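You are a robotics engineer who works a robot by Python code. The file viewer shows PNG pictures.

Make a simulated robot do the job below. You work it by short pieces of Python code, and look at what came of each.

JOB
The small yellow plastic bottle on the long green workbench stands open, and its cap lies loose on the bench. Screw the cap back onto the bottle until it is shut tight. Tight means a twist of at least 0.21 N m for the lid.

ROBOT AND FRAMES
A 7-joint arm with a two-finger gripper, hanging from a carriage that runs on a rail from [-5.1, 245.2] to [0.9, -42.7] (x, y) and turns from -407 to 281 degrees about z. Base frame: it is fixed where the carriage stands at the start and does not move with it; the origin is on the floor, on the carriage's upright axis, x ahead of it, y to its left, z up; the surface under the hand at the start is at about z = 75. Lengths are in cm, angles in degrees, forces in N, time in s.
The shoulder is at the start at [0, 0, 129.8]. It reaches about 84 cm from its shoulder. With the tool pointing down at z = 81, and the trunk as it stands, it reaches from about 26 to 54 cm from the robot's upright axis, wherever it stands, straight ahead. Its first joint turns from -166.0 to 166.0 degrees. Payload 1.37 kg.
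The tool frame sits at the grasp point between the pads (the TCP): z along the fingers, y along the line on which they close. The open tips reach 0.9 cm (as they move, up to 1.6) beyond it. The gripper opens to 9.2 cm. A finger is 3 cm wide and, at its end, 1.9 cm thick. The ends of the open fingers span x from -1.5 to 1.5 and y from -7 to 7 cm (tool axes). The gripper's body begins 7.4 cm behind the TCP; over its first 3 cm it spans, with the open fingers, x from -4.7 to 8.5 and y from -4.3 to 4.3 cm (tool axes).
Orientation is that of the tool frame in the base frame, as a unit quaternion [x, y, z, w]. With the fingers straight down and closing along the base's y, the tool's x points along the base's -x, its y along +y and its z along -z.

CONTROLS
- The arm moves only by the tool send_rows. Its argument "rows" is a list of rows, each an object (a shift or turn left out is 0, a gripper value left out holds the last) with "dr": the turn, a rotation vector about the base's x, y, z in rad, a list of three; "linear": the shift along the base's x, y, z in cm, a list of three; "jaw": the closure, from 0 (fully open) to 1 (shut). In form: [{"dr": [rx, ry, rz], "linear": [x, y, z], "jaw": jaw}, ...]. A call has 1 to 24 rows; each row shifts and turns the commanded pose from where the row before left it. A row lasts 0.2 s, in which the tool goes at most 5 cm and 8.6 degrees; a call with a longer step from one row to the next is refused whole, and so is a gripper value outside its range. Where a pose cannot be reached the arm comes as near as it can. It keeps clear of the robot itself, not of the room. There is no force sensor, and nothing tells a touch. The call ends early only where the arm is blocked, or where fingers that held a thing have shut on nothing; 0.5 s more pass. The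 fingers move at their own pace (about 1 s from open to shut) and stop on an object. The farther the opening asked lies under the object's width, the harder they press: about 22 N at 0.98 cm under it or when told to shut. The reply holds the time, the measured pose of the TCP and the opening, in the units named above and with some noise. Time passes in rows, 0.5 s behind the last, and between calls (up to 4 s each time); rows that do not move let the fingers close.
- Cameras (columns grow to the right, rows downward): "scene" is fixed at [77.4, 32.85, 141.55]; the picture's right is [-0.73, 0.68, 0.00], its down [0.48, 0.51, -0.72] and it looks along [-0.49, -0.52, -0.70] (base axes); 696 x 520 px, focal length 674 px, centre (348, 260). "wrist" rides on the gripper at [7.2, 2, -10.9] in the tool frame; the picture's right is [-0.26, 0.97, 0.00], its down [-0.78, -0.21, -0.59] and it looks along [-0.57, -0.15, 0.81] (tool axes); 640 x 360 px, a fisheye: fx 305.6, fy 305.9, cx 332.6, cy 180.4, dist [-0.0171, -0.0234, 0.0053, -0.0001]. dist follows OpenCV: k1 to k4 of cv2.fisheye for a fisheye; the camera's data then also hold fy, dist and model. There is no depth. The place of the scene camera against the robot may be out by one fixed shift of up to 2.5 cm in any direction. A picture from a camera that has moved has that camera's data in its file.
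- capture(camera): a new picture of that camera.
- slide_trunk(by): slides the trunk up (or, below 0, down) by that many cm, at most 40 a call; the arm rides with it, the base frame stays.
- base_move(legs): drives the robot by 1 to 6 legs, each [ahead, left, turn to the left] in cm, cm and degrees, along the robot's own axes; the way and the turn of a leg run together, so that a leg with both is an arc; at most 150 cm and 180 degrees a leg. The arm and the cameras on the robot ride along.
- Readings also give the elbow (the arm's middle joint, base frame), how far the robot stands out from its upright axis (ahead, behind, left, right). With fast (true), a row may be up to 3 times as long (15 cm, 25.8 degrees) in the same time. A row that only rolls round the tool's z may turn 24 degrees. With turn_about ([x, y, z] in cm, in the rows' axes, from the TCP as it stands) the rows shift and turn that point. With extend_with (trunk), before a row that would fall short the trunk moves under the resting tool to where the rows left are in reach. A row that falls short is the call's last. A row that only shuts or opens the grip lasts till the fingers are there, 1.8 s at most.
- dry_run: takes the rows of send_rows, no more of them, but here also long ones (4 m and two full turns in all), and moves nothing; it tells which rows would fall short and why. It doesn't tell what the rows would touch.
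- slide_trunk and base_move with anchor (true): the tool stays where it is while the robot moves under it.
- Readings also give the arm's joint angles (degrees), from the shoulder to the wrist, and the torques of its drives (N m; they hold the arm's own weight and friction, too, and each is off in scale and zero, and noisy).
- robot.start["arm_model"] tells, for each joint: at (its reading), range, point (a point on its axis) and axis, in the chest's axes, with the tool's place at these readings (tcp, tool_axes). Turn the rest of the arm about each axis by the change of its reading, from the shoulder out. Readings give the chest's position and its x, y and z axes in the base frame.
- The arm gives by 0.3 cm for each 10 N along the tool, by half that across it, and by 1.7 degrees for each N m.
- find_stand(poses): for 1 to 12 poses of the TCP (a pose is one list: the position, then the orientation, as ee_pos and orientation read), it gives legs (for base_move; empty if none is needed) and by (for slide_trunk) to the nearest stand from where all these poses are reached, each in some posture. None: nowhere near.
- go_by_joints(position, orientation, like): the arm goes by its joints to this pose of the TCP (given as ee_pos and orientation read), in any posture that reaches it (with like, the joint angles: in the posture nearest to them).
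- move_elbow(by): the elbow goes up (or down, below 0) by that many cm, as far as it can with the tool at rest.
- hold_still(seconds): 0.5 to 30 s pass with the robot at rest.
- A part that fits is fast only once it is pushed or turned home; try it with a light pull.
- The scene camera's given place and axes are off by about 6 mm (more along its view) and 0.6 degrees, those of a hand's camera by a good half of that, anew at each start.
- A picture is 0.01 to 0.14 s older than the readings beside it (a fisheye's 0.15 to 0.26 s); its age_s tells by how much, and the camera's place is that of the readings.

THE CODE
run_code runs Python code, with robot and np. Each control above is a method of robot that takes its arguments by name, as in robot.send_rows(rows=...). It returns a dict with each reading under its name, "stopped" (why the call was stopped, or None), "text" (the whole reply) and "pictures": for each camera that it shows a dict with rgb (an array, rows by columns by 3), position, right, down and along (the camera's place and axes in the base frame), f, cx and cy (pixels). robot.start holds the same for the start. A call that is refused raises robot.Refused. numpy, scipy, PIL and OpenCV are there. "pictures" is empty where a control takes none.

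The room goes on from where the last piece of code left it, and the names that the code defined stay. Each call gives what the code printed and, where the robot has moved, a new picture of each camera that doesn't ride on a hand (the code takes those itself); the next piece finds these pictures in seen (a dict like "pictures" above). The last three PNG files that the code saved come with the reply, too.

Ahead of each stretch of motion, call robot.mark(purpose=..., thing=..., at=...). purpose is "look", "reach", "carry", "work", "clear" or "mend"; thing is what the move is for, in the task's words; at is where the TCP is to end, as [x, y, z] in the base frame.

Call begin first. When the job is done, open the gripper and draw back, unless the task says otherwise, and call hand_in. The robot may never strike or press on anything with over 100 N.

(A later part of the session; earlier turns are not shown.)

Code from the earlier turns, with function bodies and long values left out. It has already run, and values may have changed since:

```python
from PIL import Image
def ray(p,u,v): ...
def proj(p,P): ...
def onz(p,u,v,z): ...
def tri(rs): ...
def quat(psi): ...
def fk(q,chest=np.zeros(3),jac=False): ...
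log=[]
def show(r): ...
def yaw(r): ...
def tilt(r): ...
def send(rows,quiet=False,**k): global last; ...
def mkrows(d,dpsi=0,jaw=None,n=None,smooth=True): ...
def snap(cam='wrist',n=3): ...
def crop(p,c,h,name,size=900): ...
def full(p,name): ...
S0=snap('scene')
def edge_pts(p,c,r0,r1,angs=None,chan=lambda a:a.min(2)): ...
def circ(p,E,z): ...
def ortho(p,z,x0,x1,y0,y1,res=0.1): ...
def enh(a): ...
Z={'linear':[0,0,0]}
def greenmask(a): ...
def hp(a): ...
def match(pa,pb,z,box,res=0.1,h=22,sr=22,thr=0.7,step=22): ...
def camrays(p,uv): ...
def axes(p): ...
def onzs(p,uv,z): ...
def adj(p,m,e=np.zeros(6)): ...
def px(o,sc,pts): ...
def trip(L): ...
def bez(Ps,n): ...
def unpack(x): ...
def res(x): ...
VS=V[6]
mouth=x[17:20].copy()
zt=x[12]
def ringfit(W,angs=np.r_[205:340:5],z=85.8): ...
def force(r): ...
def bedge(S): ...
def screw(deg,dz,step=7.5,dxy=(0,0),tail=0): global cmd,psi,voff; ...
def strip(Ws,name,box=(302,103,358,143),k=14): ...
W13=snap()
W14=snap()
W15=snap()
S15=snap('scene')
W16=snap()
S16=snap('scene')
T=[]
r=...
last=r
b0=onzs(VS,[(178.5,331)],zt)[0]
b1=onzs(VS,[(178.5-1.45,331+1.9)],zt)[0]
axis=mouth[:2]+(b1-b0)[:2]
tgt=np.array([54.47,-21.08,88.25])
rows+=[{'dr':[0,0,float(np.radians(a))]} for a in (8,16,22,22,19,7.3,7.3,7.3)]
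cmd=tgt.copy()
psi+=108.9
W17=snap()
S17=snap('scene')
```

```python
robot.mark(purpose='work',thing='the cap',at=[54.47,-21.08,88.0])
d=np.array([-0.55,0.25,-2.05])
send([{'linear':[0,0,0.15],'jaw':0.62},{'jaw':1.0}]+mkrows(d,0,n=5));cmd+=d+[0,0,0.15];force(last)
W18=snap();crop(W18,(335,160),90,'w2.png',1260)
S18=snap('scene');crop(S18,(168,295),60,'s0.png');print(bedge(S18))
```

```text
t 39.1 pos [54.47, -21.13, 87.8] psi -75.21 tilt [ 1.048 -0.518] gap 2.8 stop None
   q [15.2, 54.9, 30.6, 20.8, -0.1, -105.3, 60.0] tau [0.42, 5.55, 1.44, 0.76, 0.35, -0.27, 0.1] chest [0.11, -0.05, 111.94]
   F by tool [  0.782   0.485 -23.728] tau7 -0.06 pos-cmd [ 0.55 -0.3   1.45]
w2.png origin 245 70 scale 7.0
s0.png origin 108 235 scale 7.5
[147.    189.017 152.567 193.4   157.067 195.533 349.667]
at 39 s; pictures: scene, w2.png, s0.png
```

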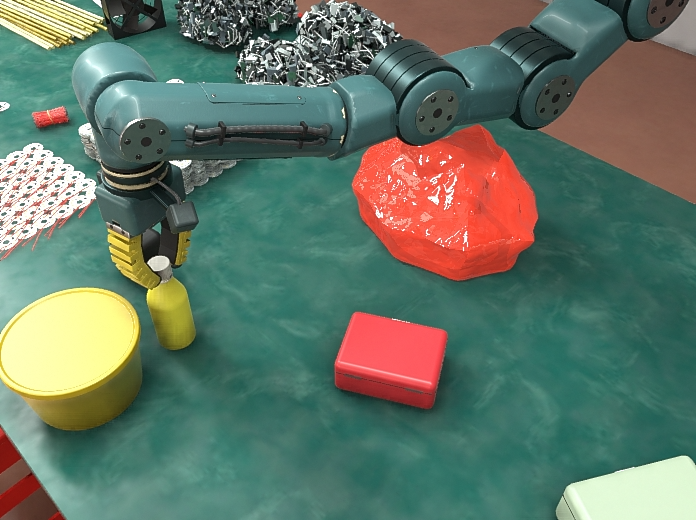

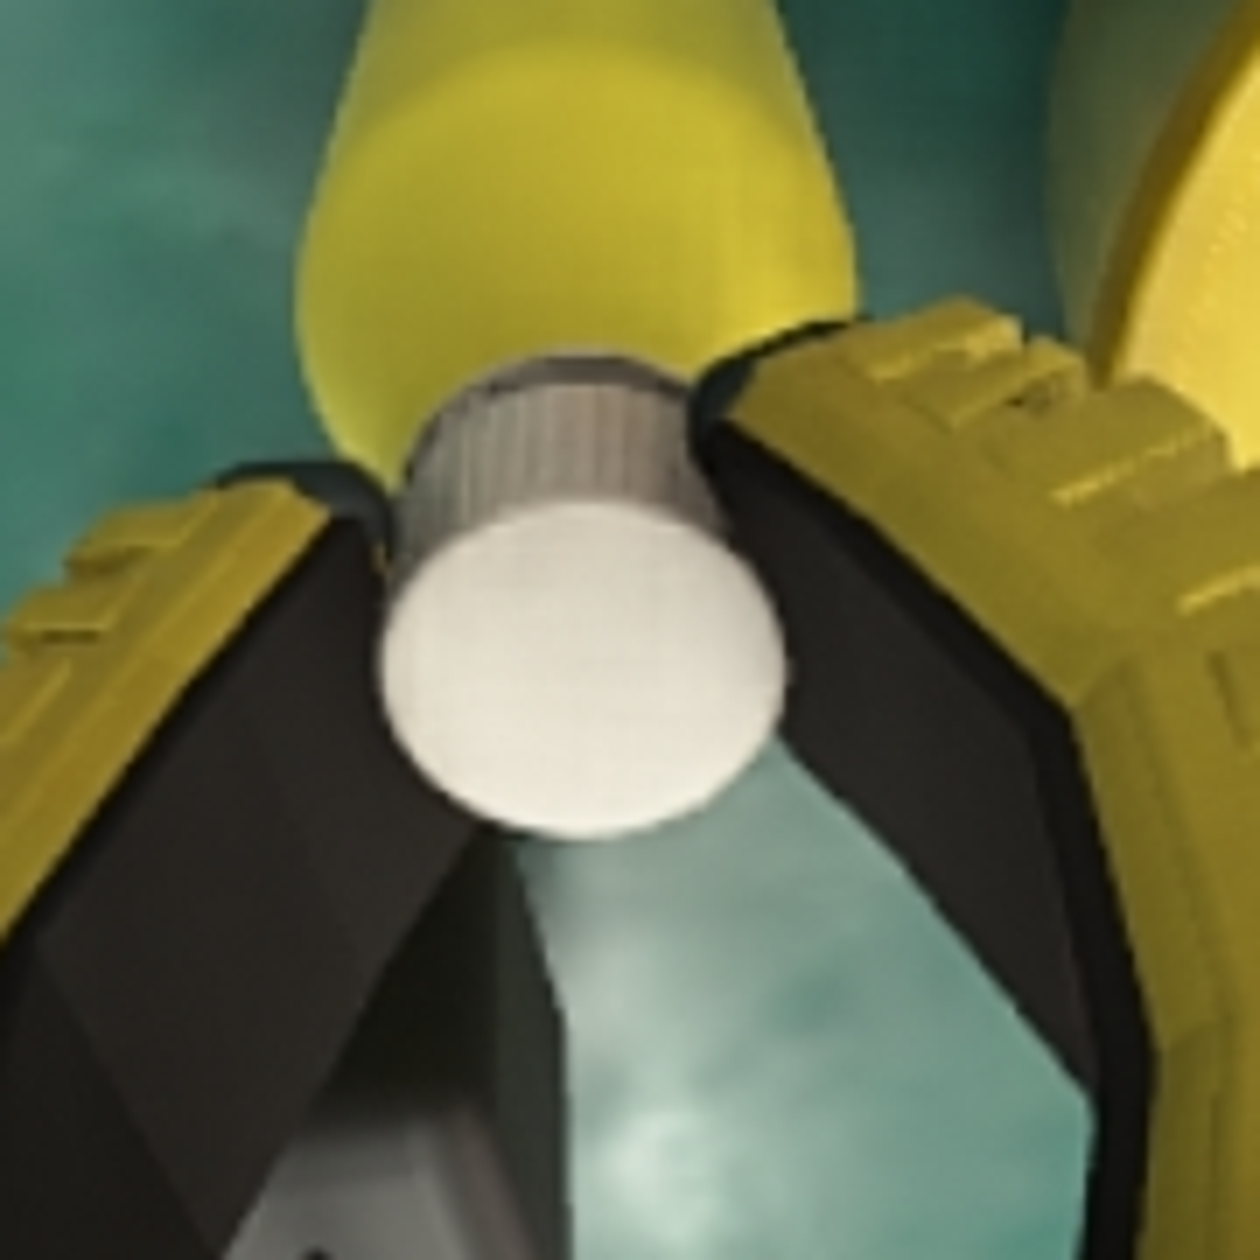

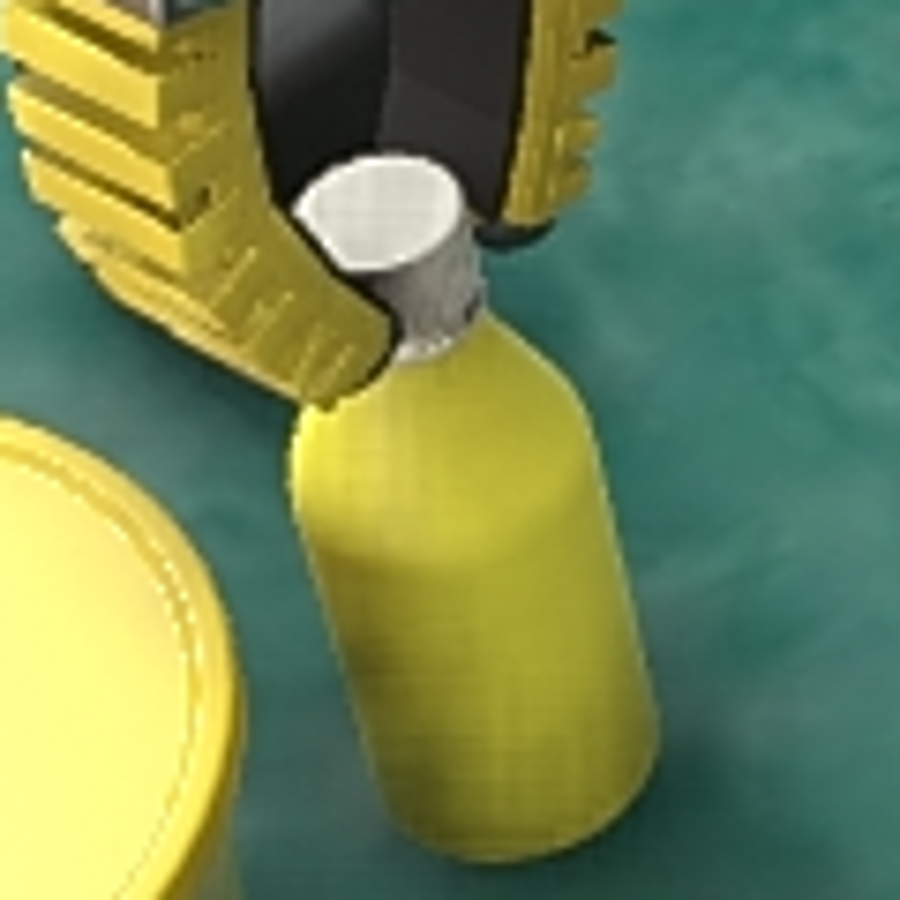

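```python
voff=np.zeros(3)
robot.mark(purpose='work',thing='the cap',at=[54.47,-21.1,87.8])
screw(38,-0.15,step=7.7)
W19=snap();crop(W19,(335,160),90,'w2.png',1260)
S19=snap('scene');crop(S19,(162,272),35,'s0.png');print(bedge(S19))
strip([W17,W18,W19],'w1.png',box=(302,108,358,148))
```

```text
t 40.4 pos [54.46, -20.97, 87.87] psi -112.59 tilt [ 1.112 -0.635] gap 2.85 stop None
   q [15.1, 54.5, 30.7, 21.2, -0.4, -105.4, 97.3] tau [0.15, 6.61, 1.74, 1.28, 0.23, -0.43, 0.44] chest [0.1, -0.05, 111.94]
   F by tool [  0.087   0.731 -21.974] tau7 0.28 pos-cmd [ 0.54 -0.14  1.67]
w2.png origin 245 70 scale 7.0
s0.png origin 127 237 scale 12.857142857142858
[147.    189.233 152.833 193.583 157.333 195.483 349.217]
at 40 s; pictures: scene, w2.png, s0.png, w1.png
```

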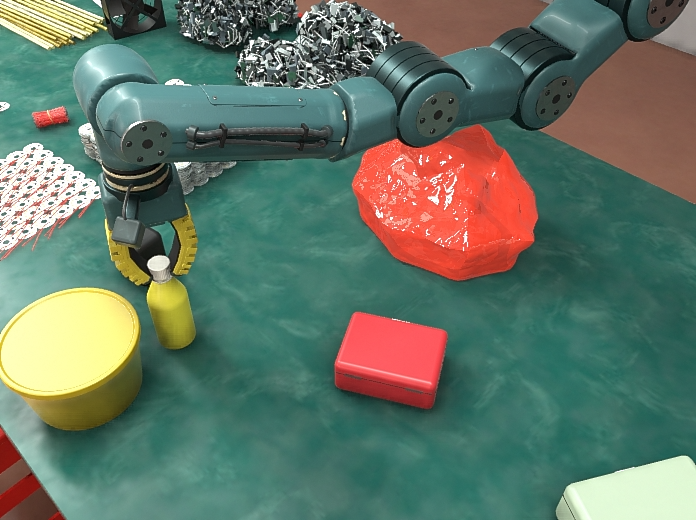

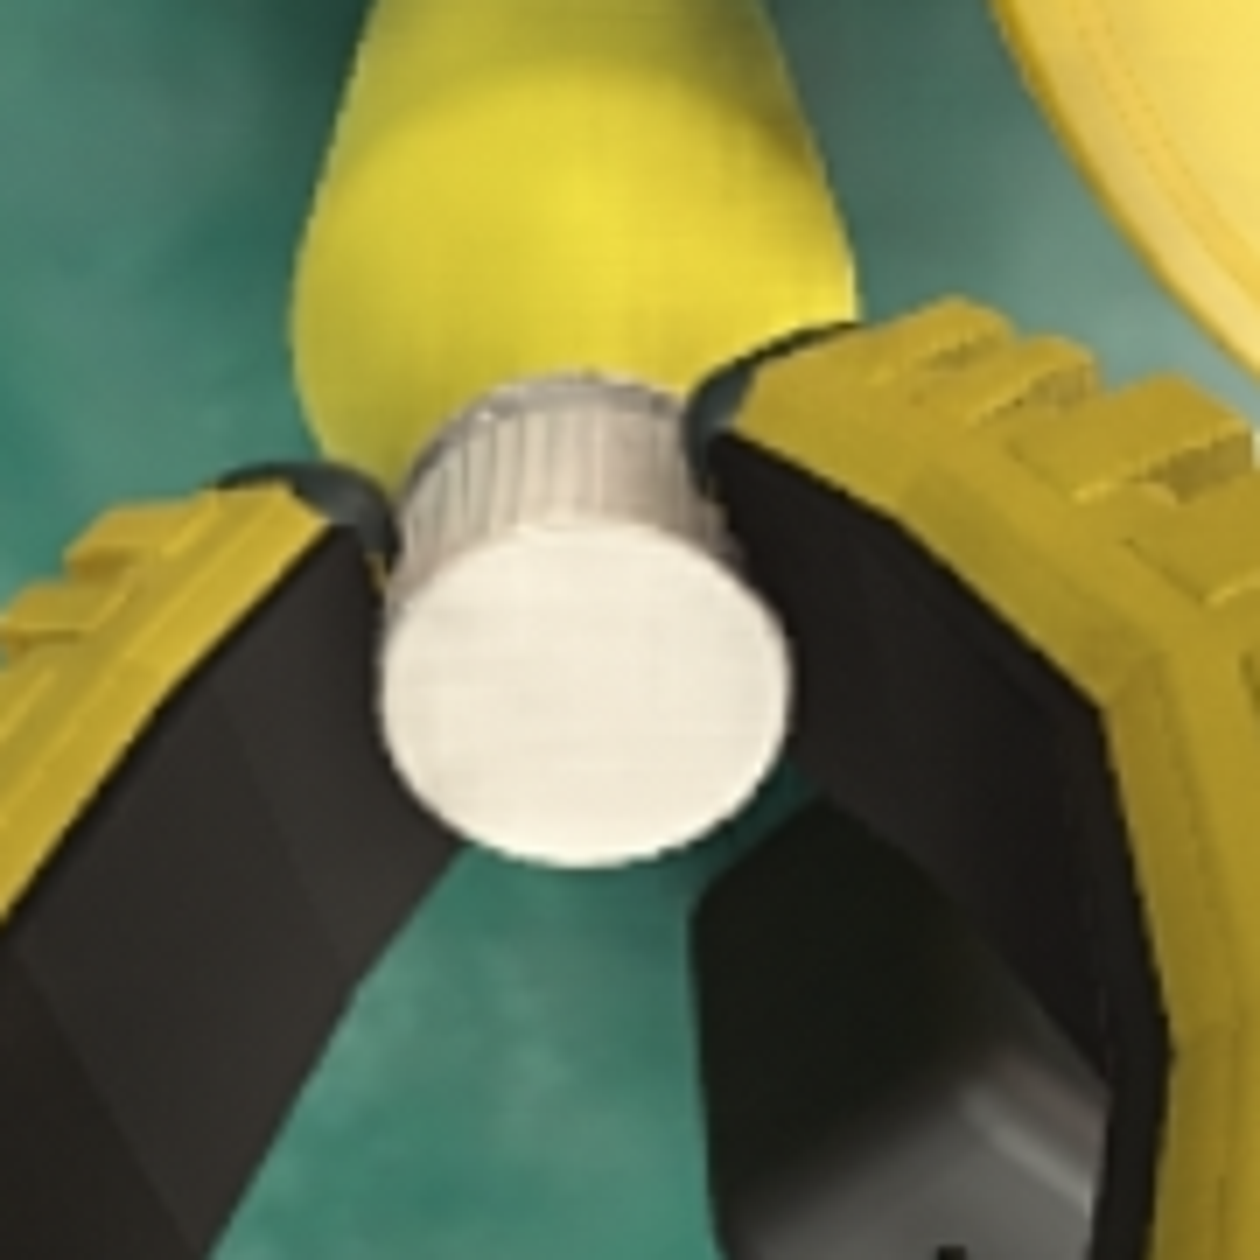

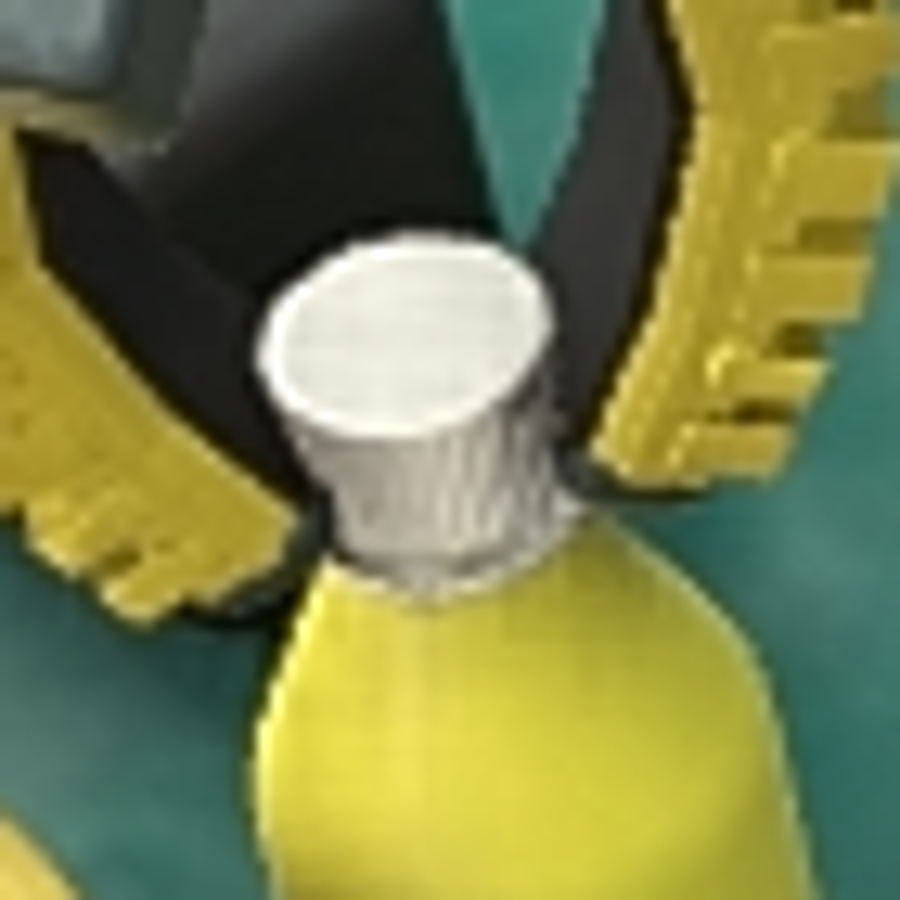

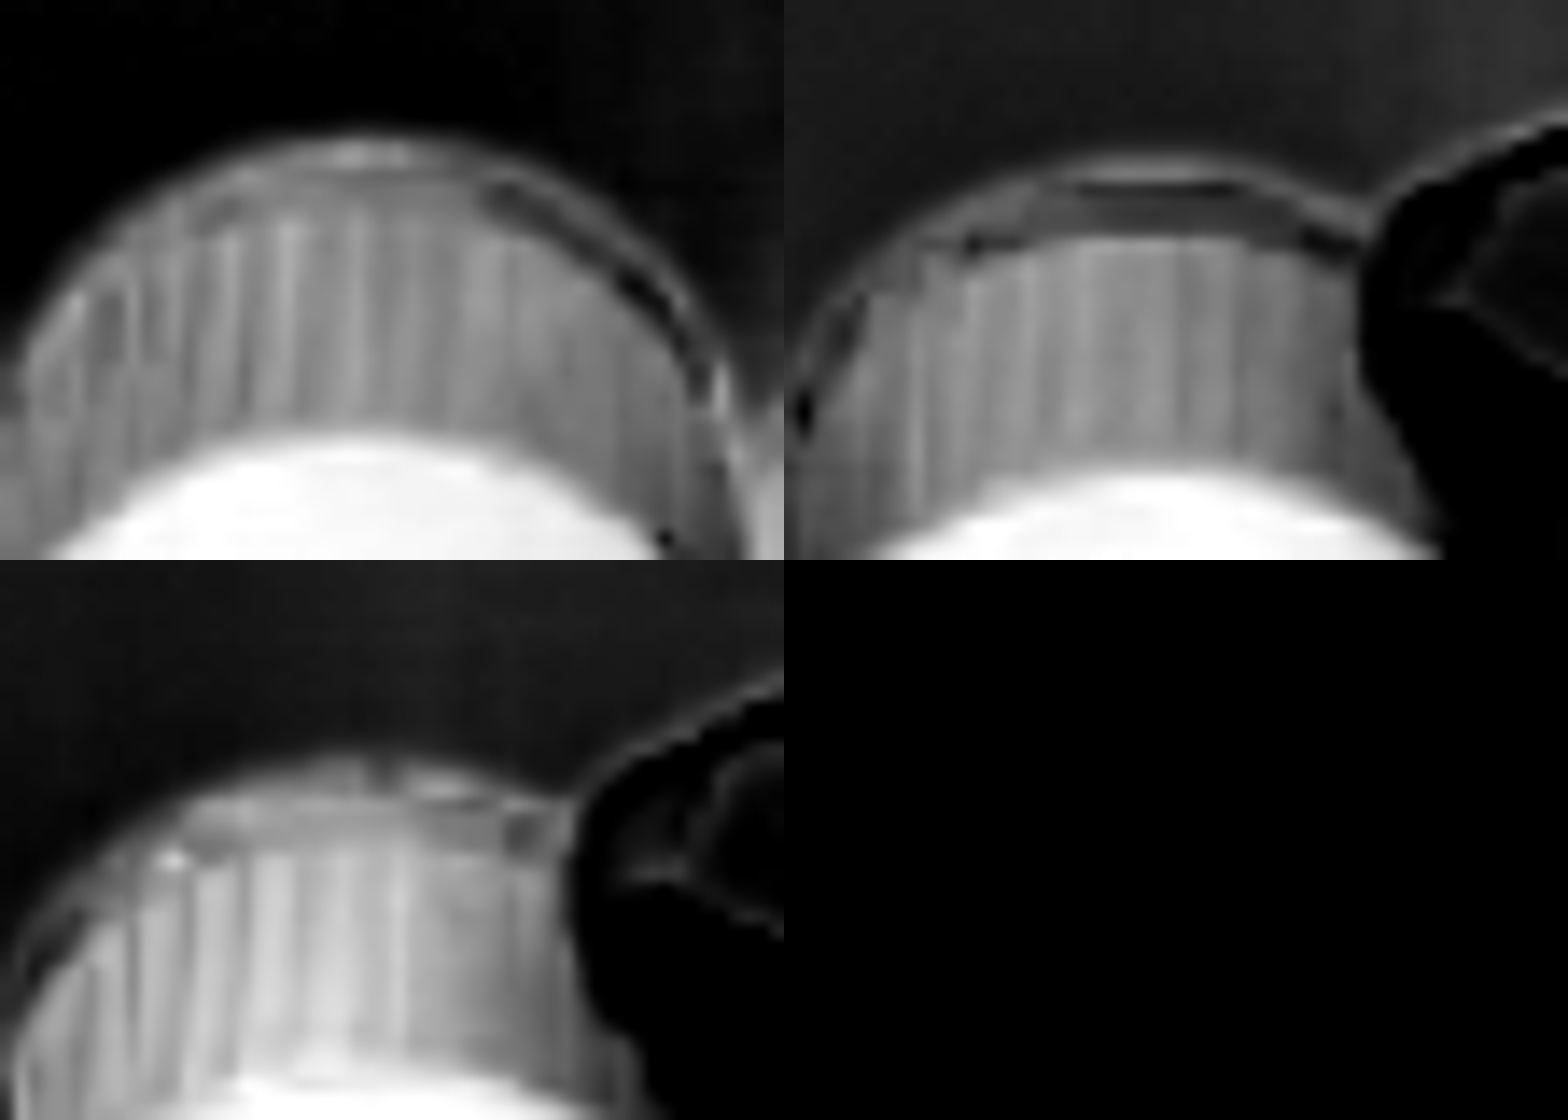

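```python
d=np.array([-0.12,0.04,-0.5])
rows=mkrows(d,-8,n=2,smooth=False)+mkrows([0,0,-0.06],-21,n=3,smooth=False)
send(rows);cmd+=d+[0,0,-0.06];psi-=29;force(last);print(psi)
W20=snap();crop(W20,(335,160),90,'w2.png',1260)
S20=snap('scene');crop(S20,(162,272),35,'s0.png');print(bedge(S20))
```

```text
t 41.8 pos [54.36, -21.09, 87.47] psi -141.20 tilt [ 1.099 -0.707] gap 3.34 stop None
   q [15.1, 53.9, 30.7, 21.6, -0.3, -105.2, 126.1] tau [1.08, 5.53, 0.87, -0.47, 0.35, -0.38, 0.55] chest [0.12, -0.05, 111.94]
   F by tool [  0.168   0.091 -24.789] tau7 0.39 pos-cmd [ 0.56 -0.3   1.83]
-142.1
w2.png origin 245 70 scale 7.0
s0.png origin 127 237 scale 12.857142857142858
[147.    189.683 153.333 194.183 157.65  196.2   349.417]
at 42 s; pictures: scene, w2.png, s0.png
```

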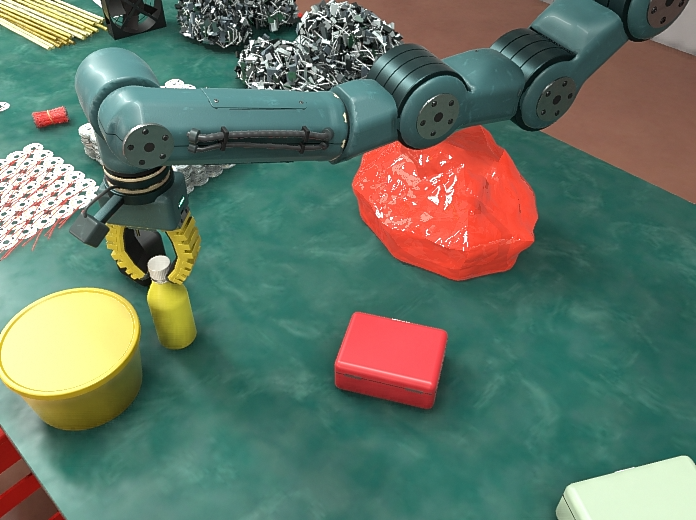

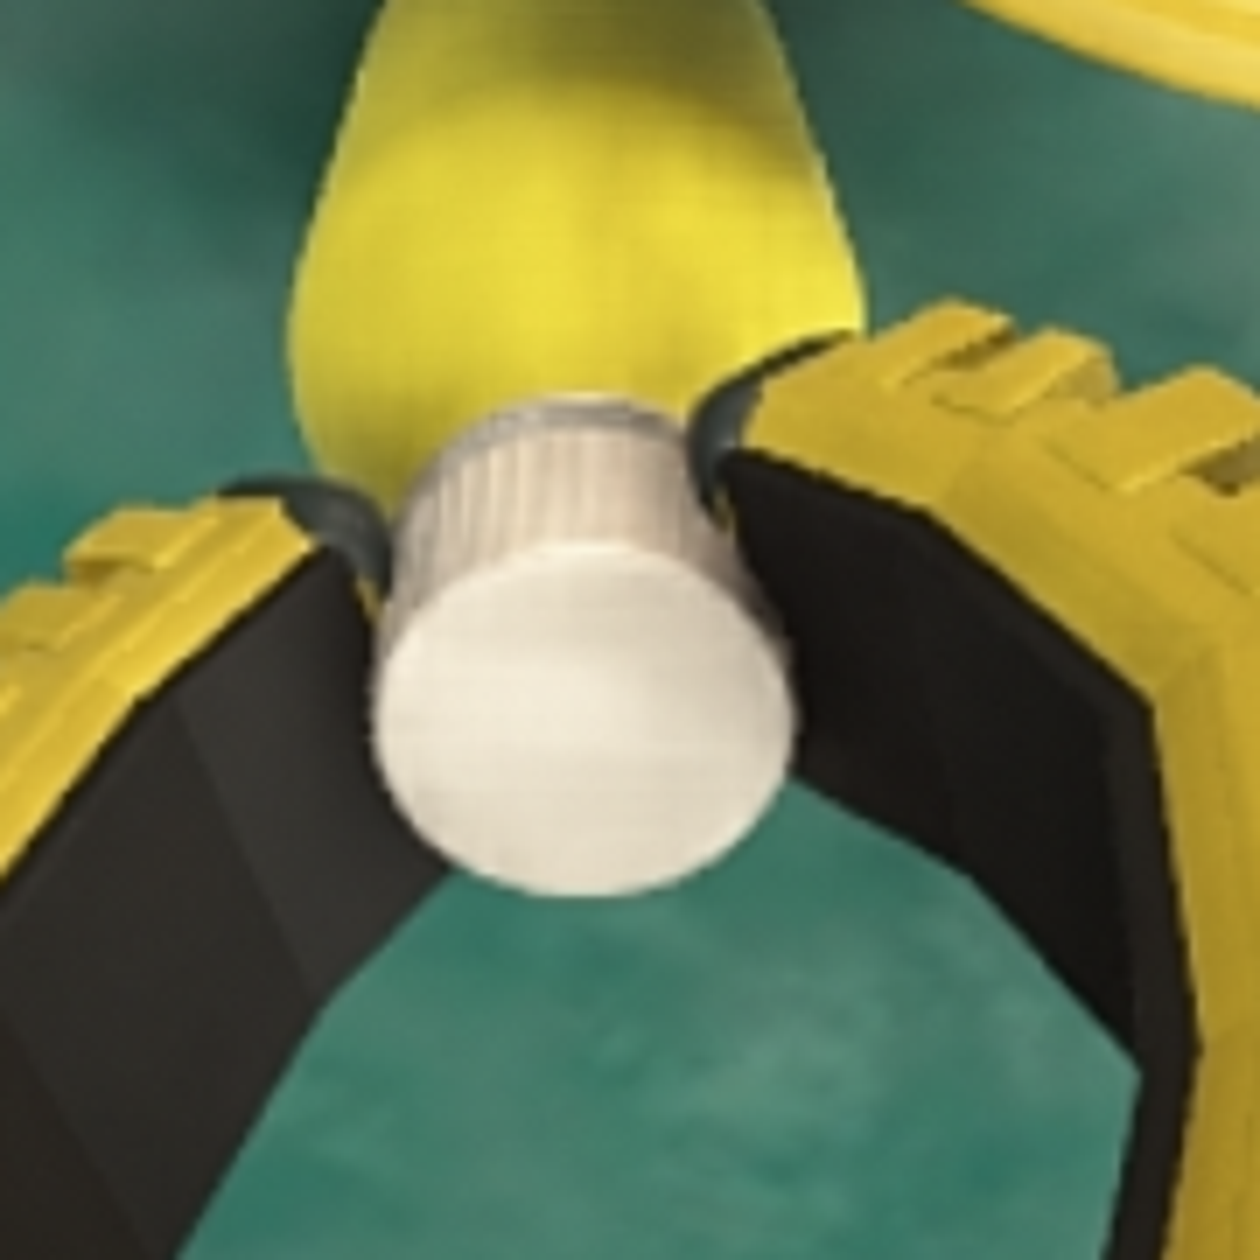

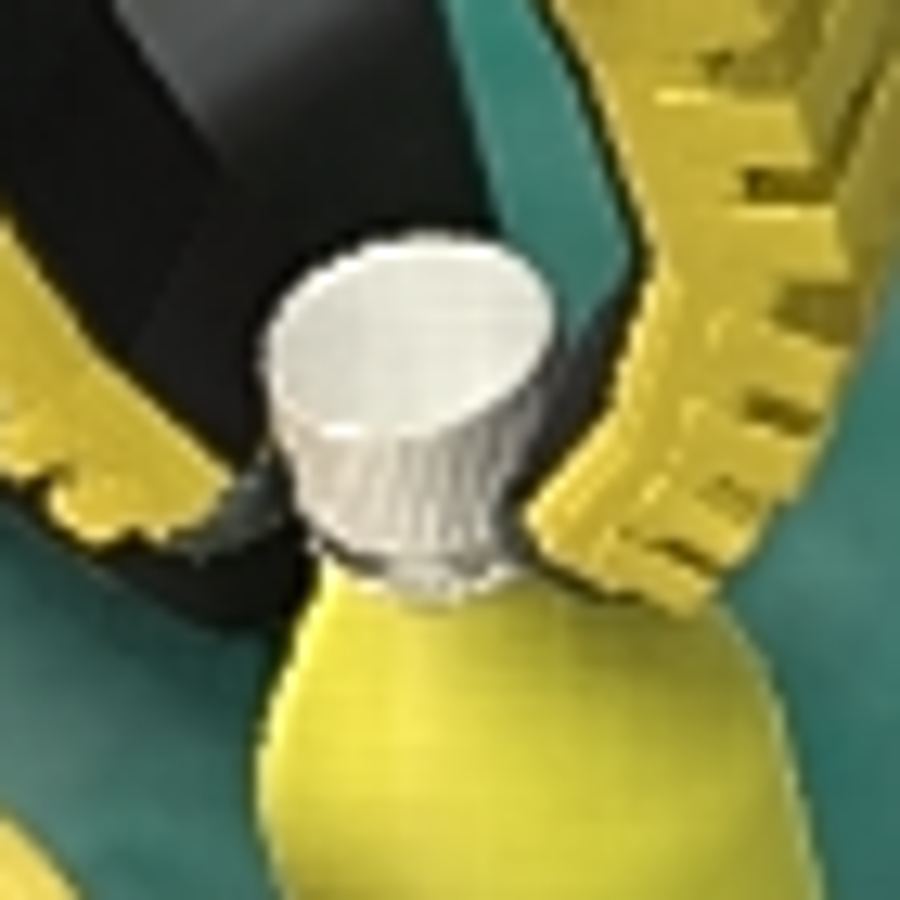

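```python
tgt=np.array([54.44,-21.09,88.05])
robot.mark(purpose='clear',thing='the cap',at=[54.44,-21.09,97.5])
up=mkrows([0,0,9.45],0,n=6)
for i,rw in enumerate(up): rw['jaw']=0.35 if i==0 else 0.0
rows=mkrows(tgt-cmd,0,n=4)+[{'jaw':0.45}]+up+[Z]
send(rows);cmd=tgt+[0,0,9.45]
W21=snap();full(W21,'w1.png')
S21=snap('scene');crop(S21,(168,295),60,'s0.png');print(bedge(S21))
df=np.abs(S21['rgb'].astype(float)-S0['rgb']).mean(2);Image.fromarray(np.clip(df*4,0,255).astype(np.uint8)).save('d.png')
```

```text
t 44.8 pos [54.44, -21.01, 97.46] psi -141.72 tilt [-0.038  0.108] gap 9.16 stop None
   q [15.2, 70.6, 25.5, 16.3, 0.0, -112.6, 126.6] tau [0.02, 17.08, 12.48, 11.14, -1.17, -0.27, 0.17] chest [-0.08, 0.03, 111.87]
s0.png origin 108 235 scale 7.5
[147.    189.383 153.033 193.833 157.583 195.933 349.367]
at 45 s; pictures: scene, w1.png, s0.png, d.png
```

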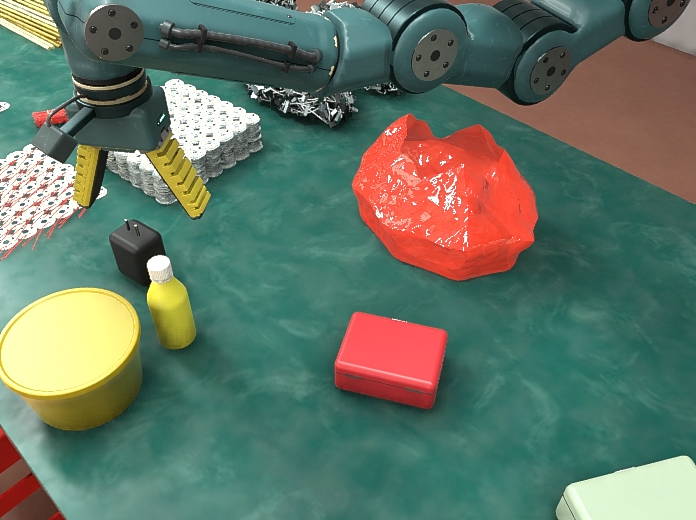

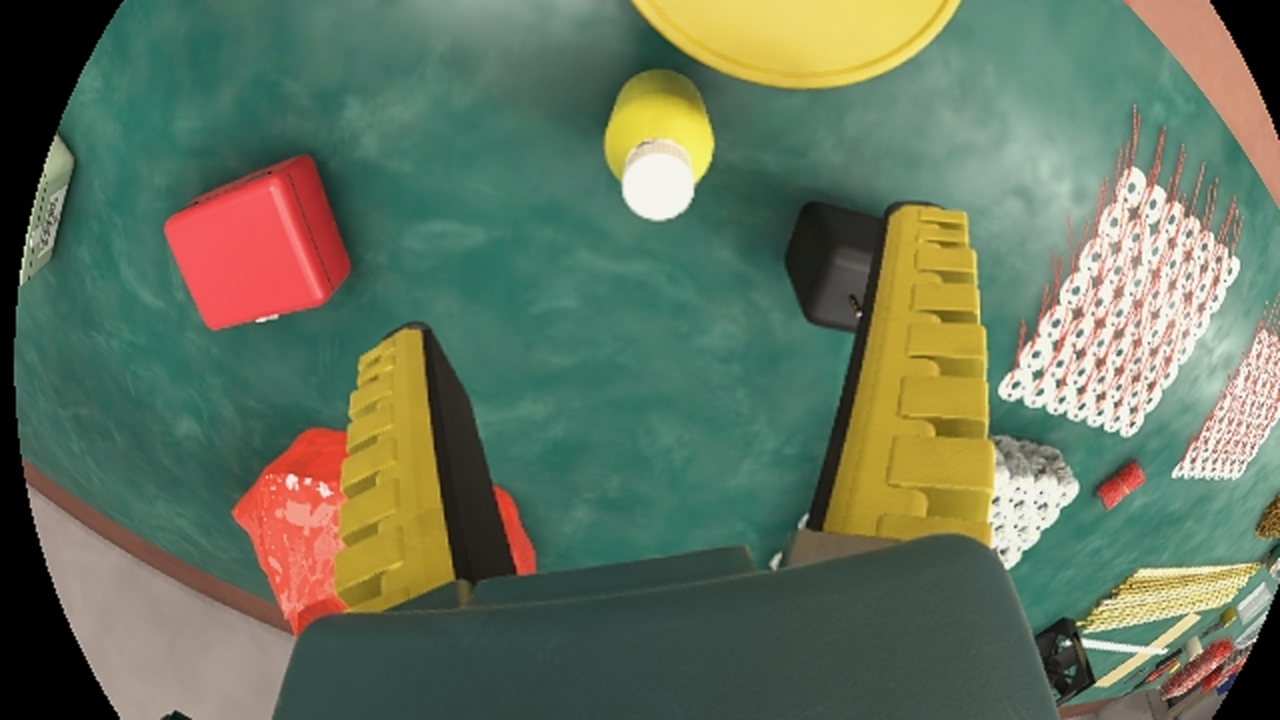

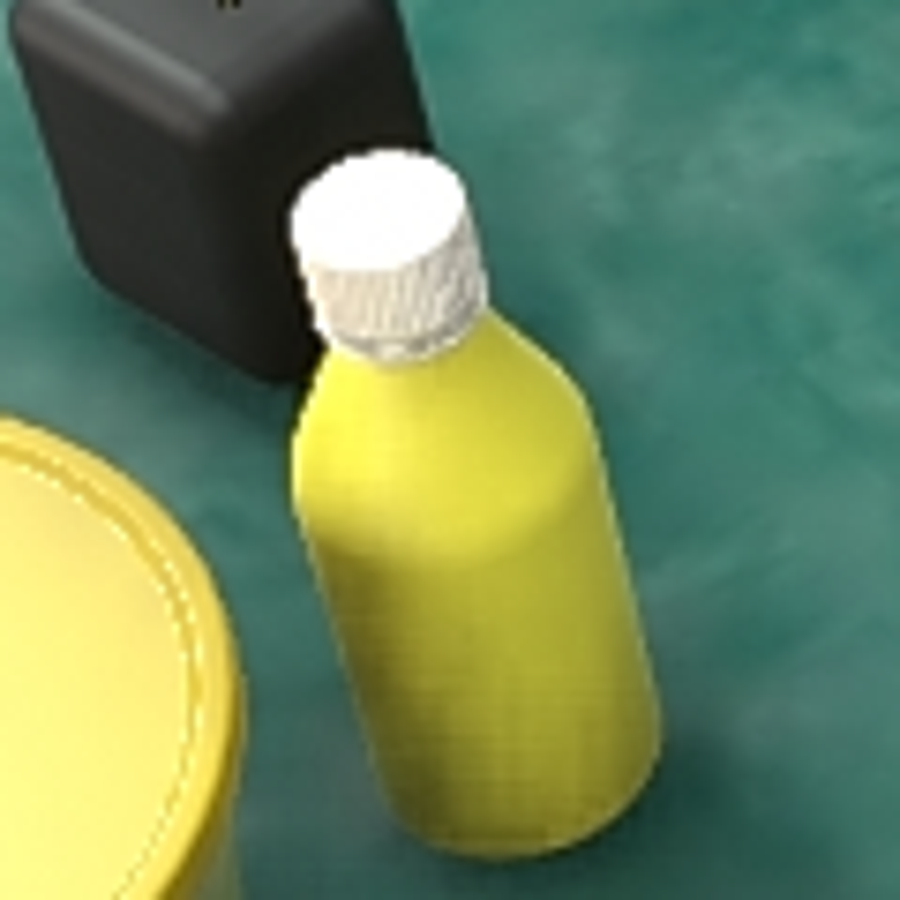

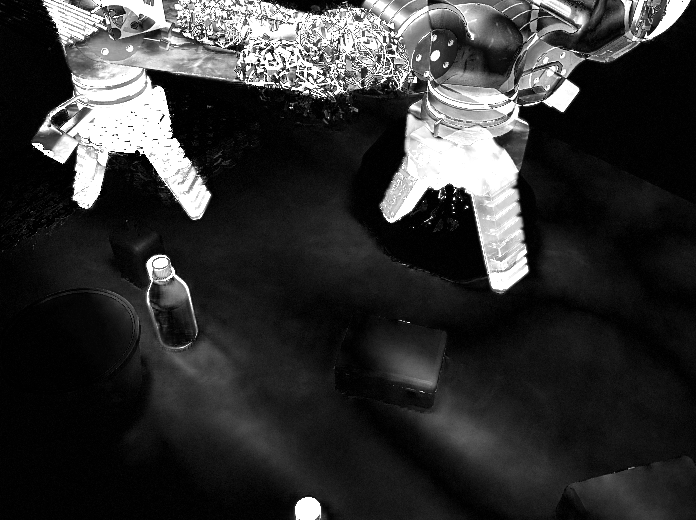

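Request:
hand_in()

```text
Handed in.
```

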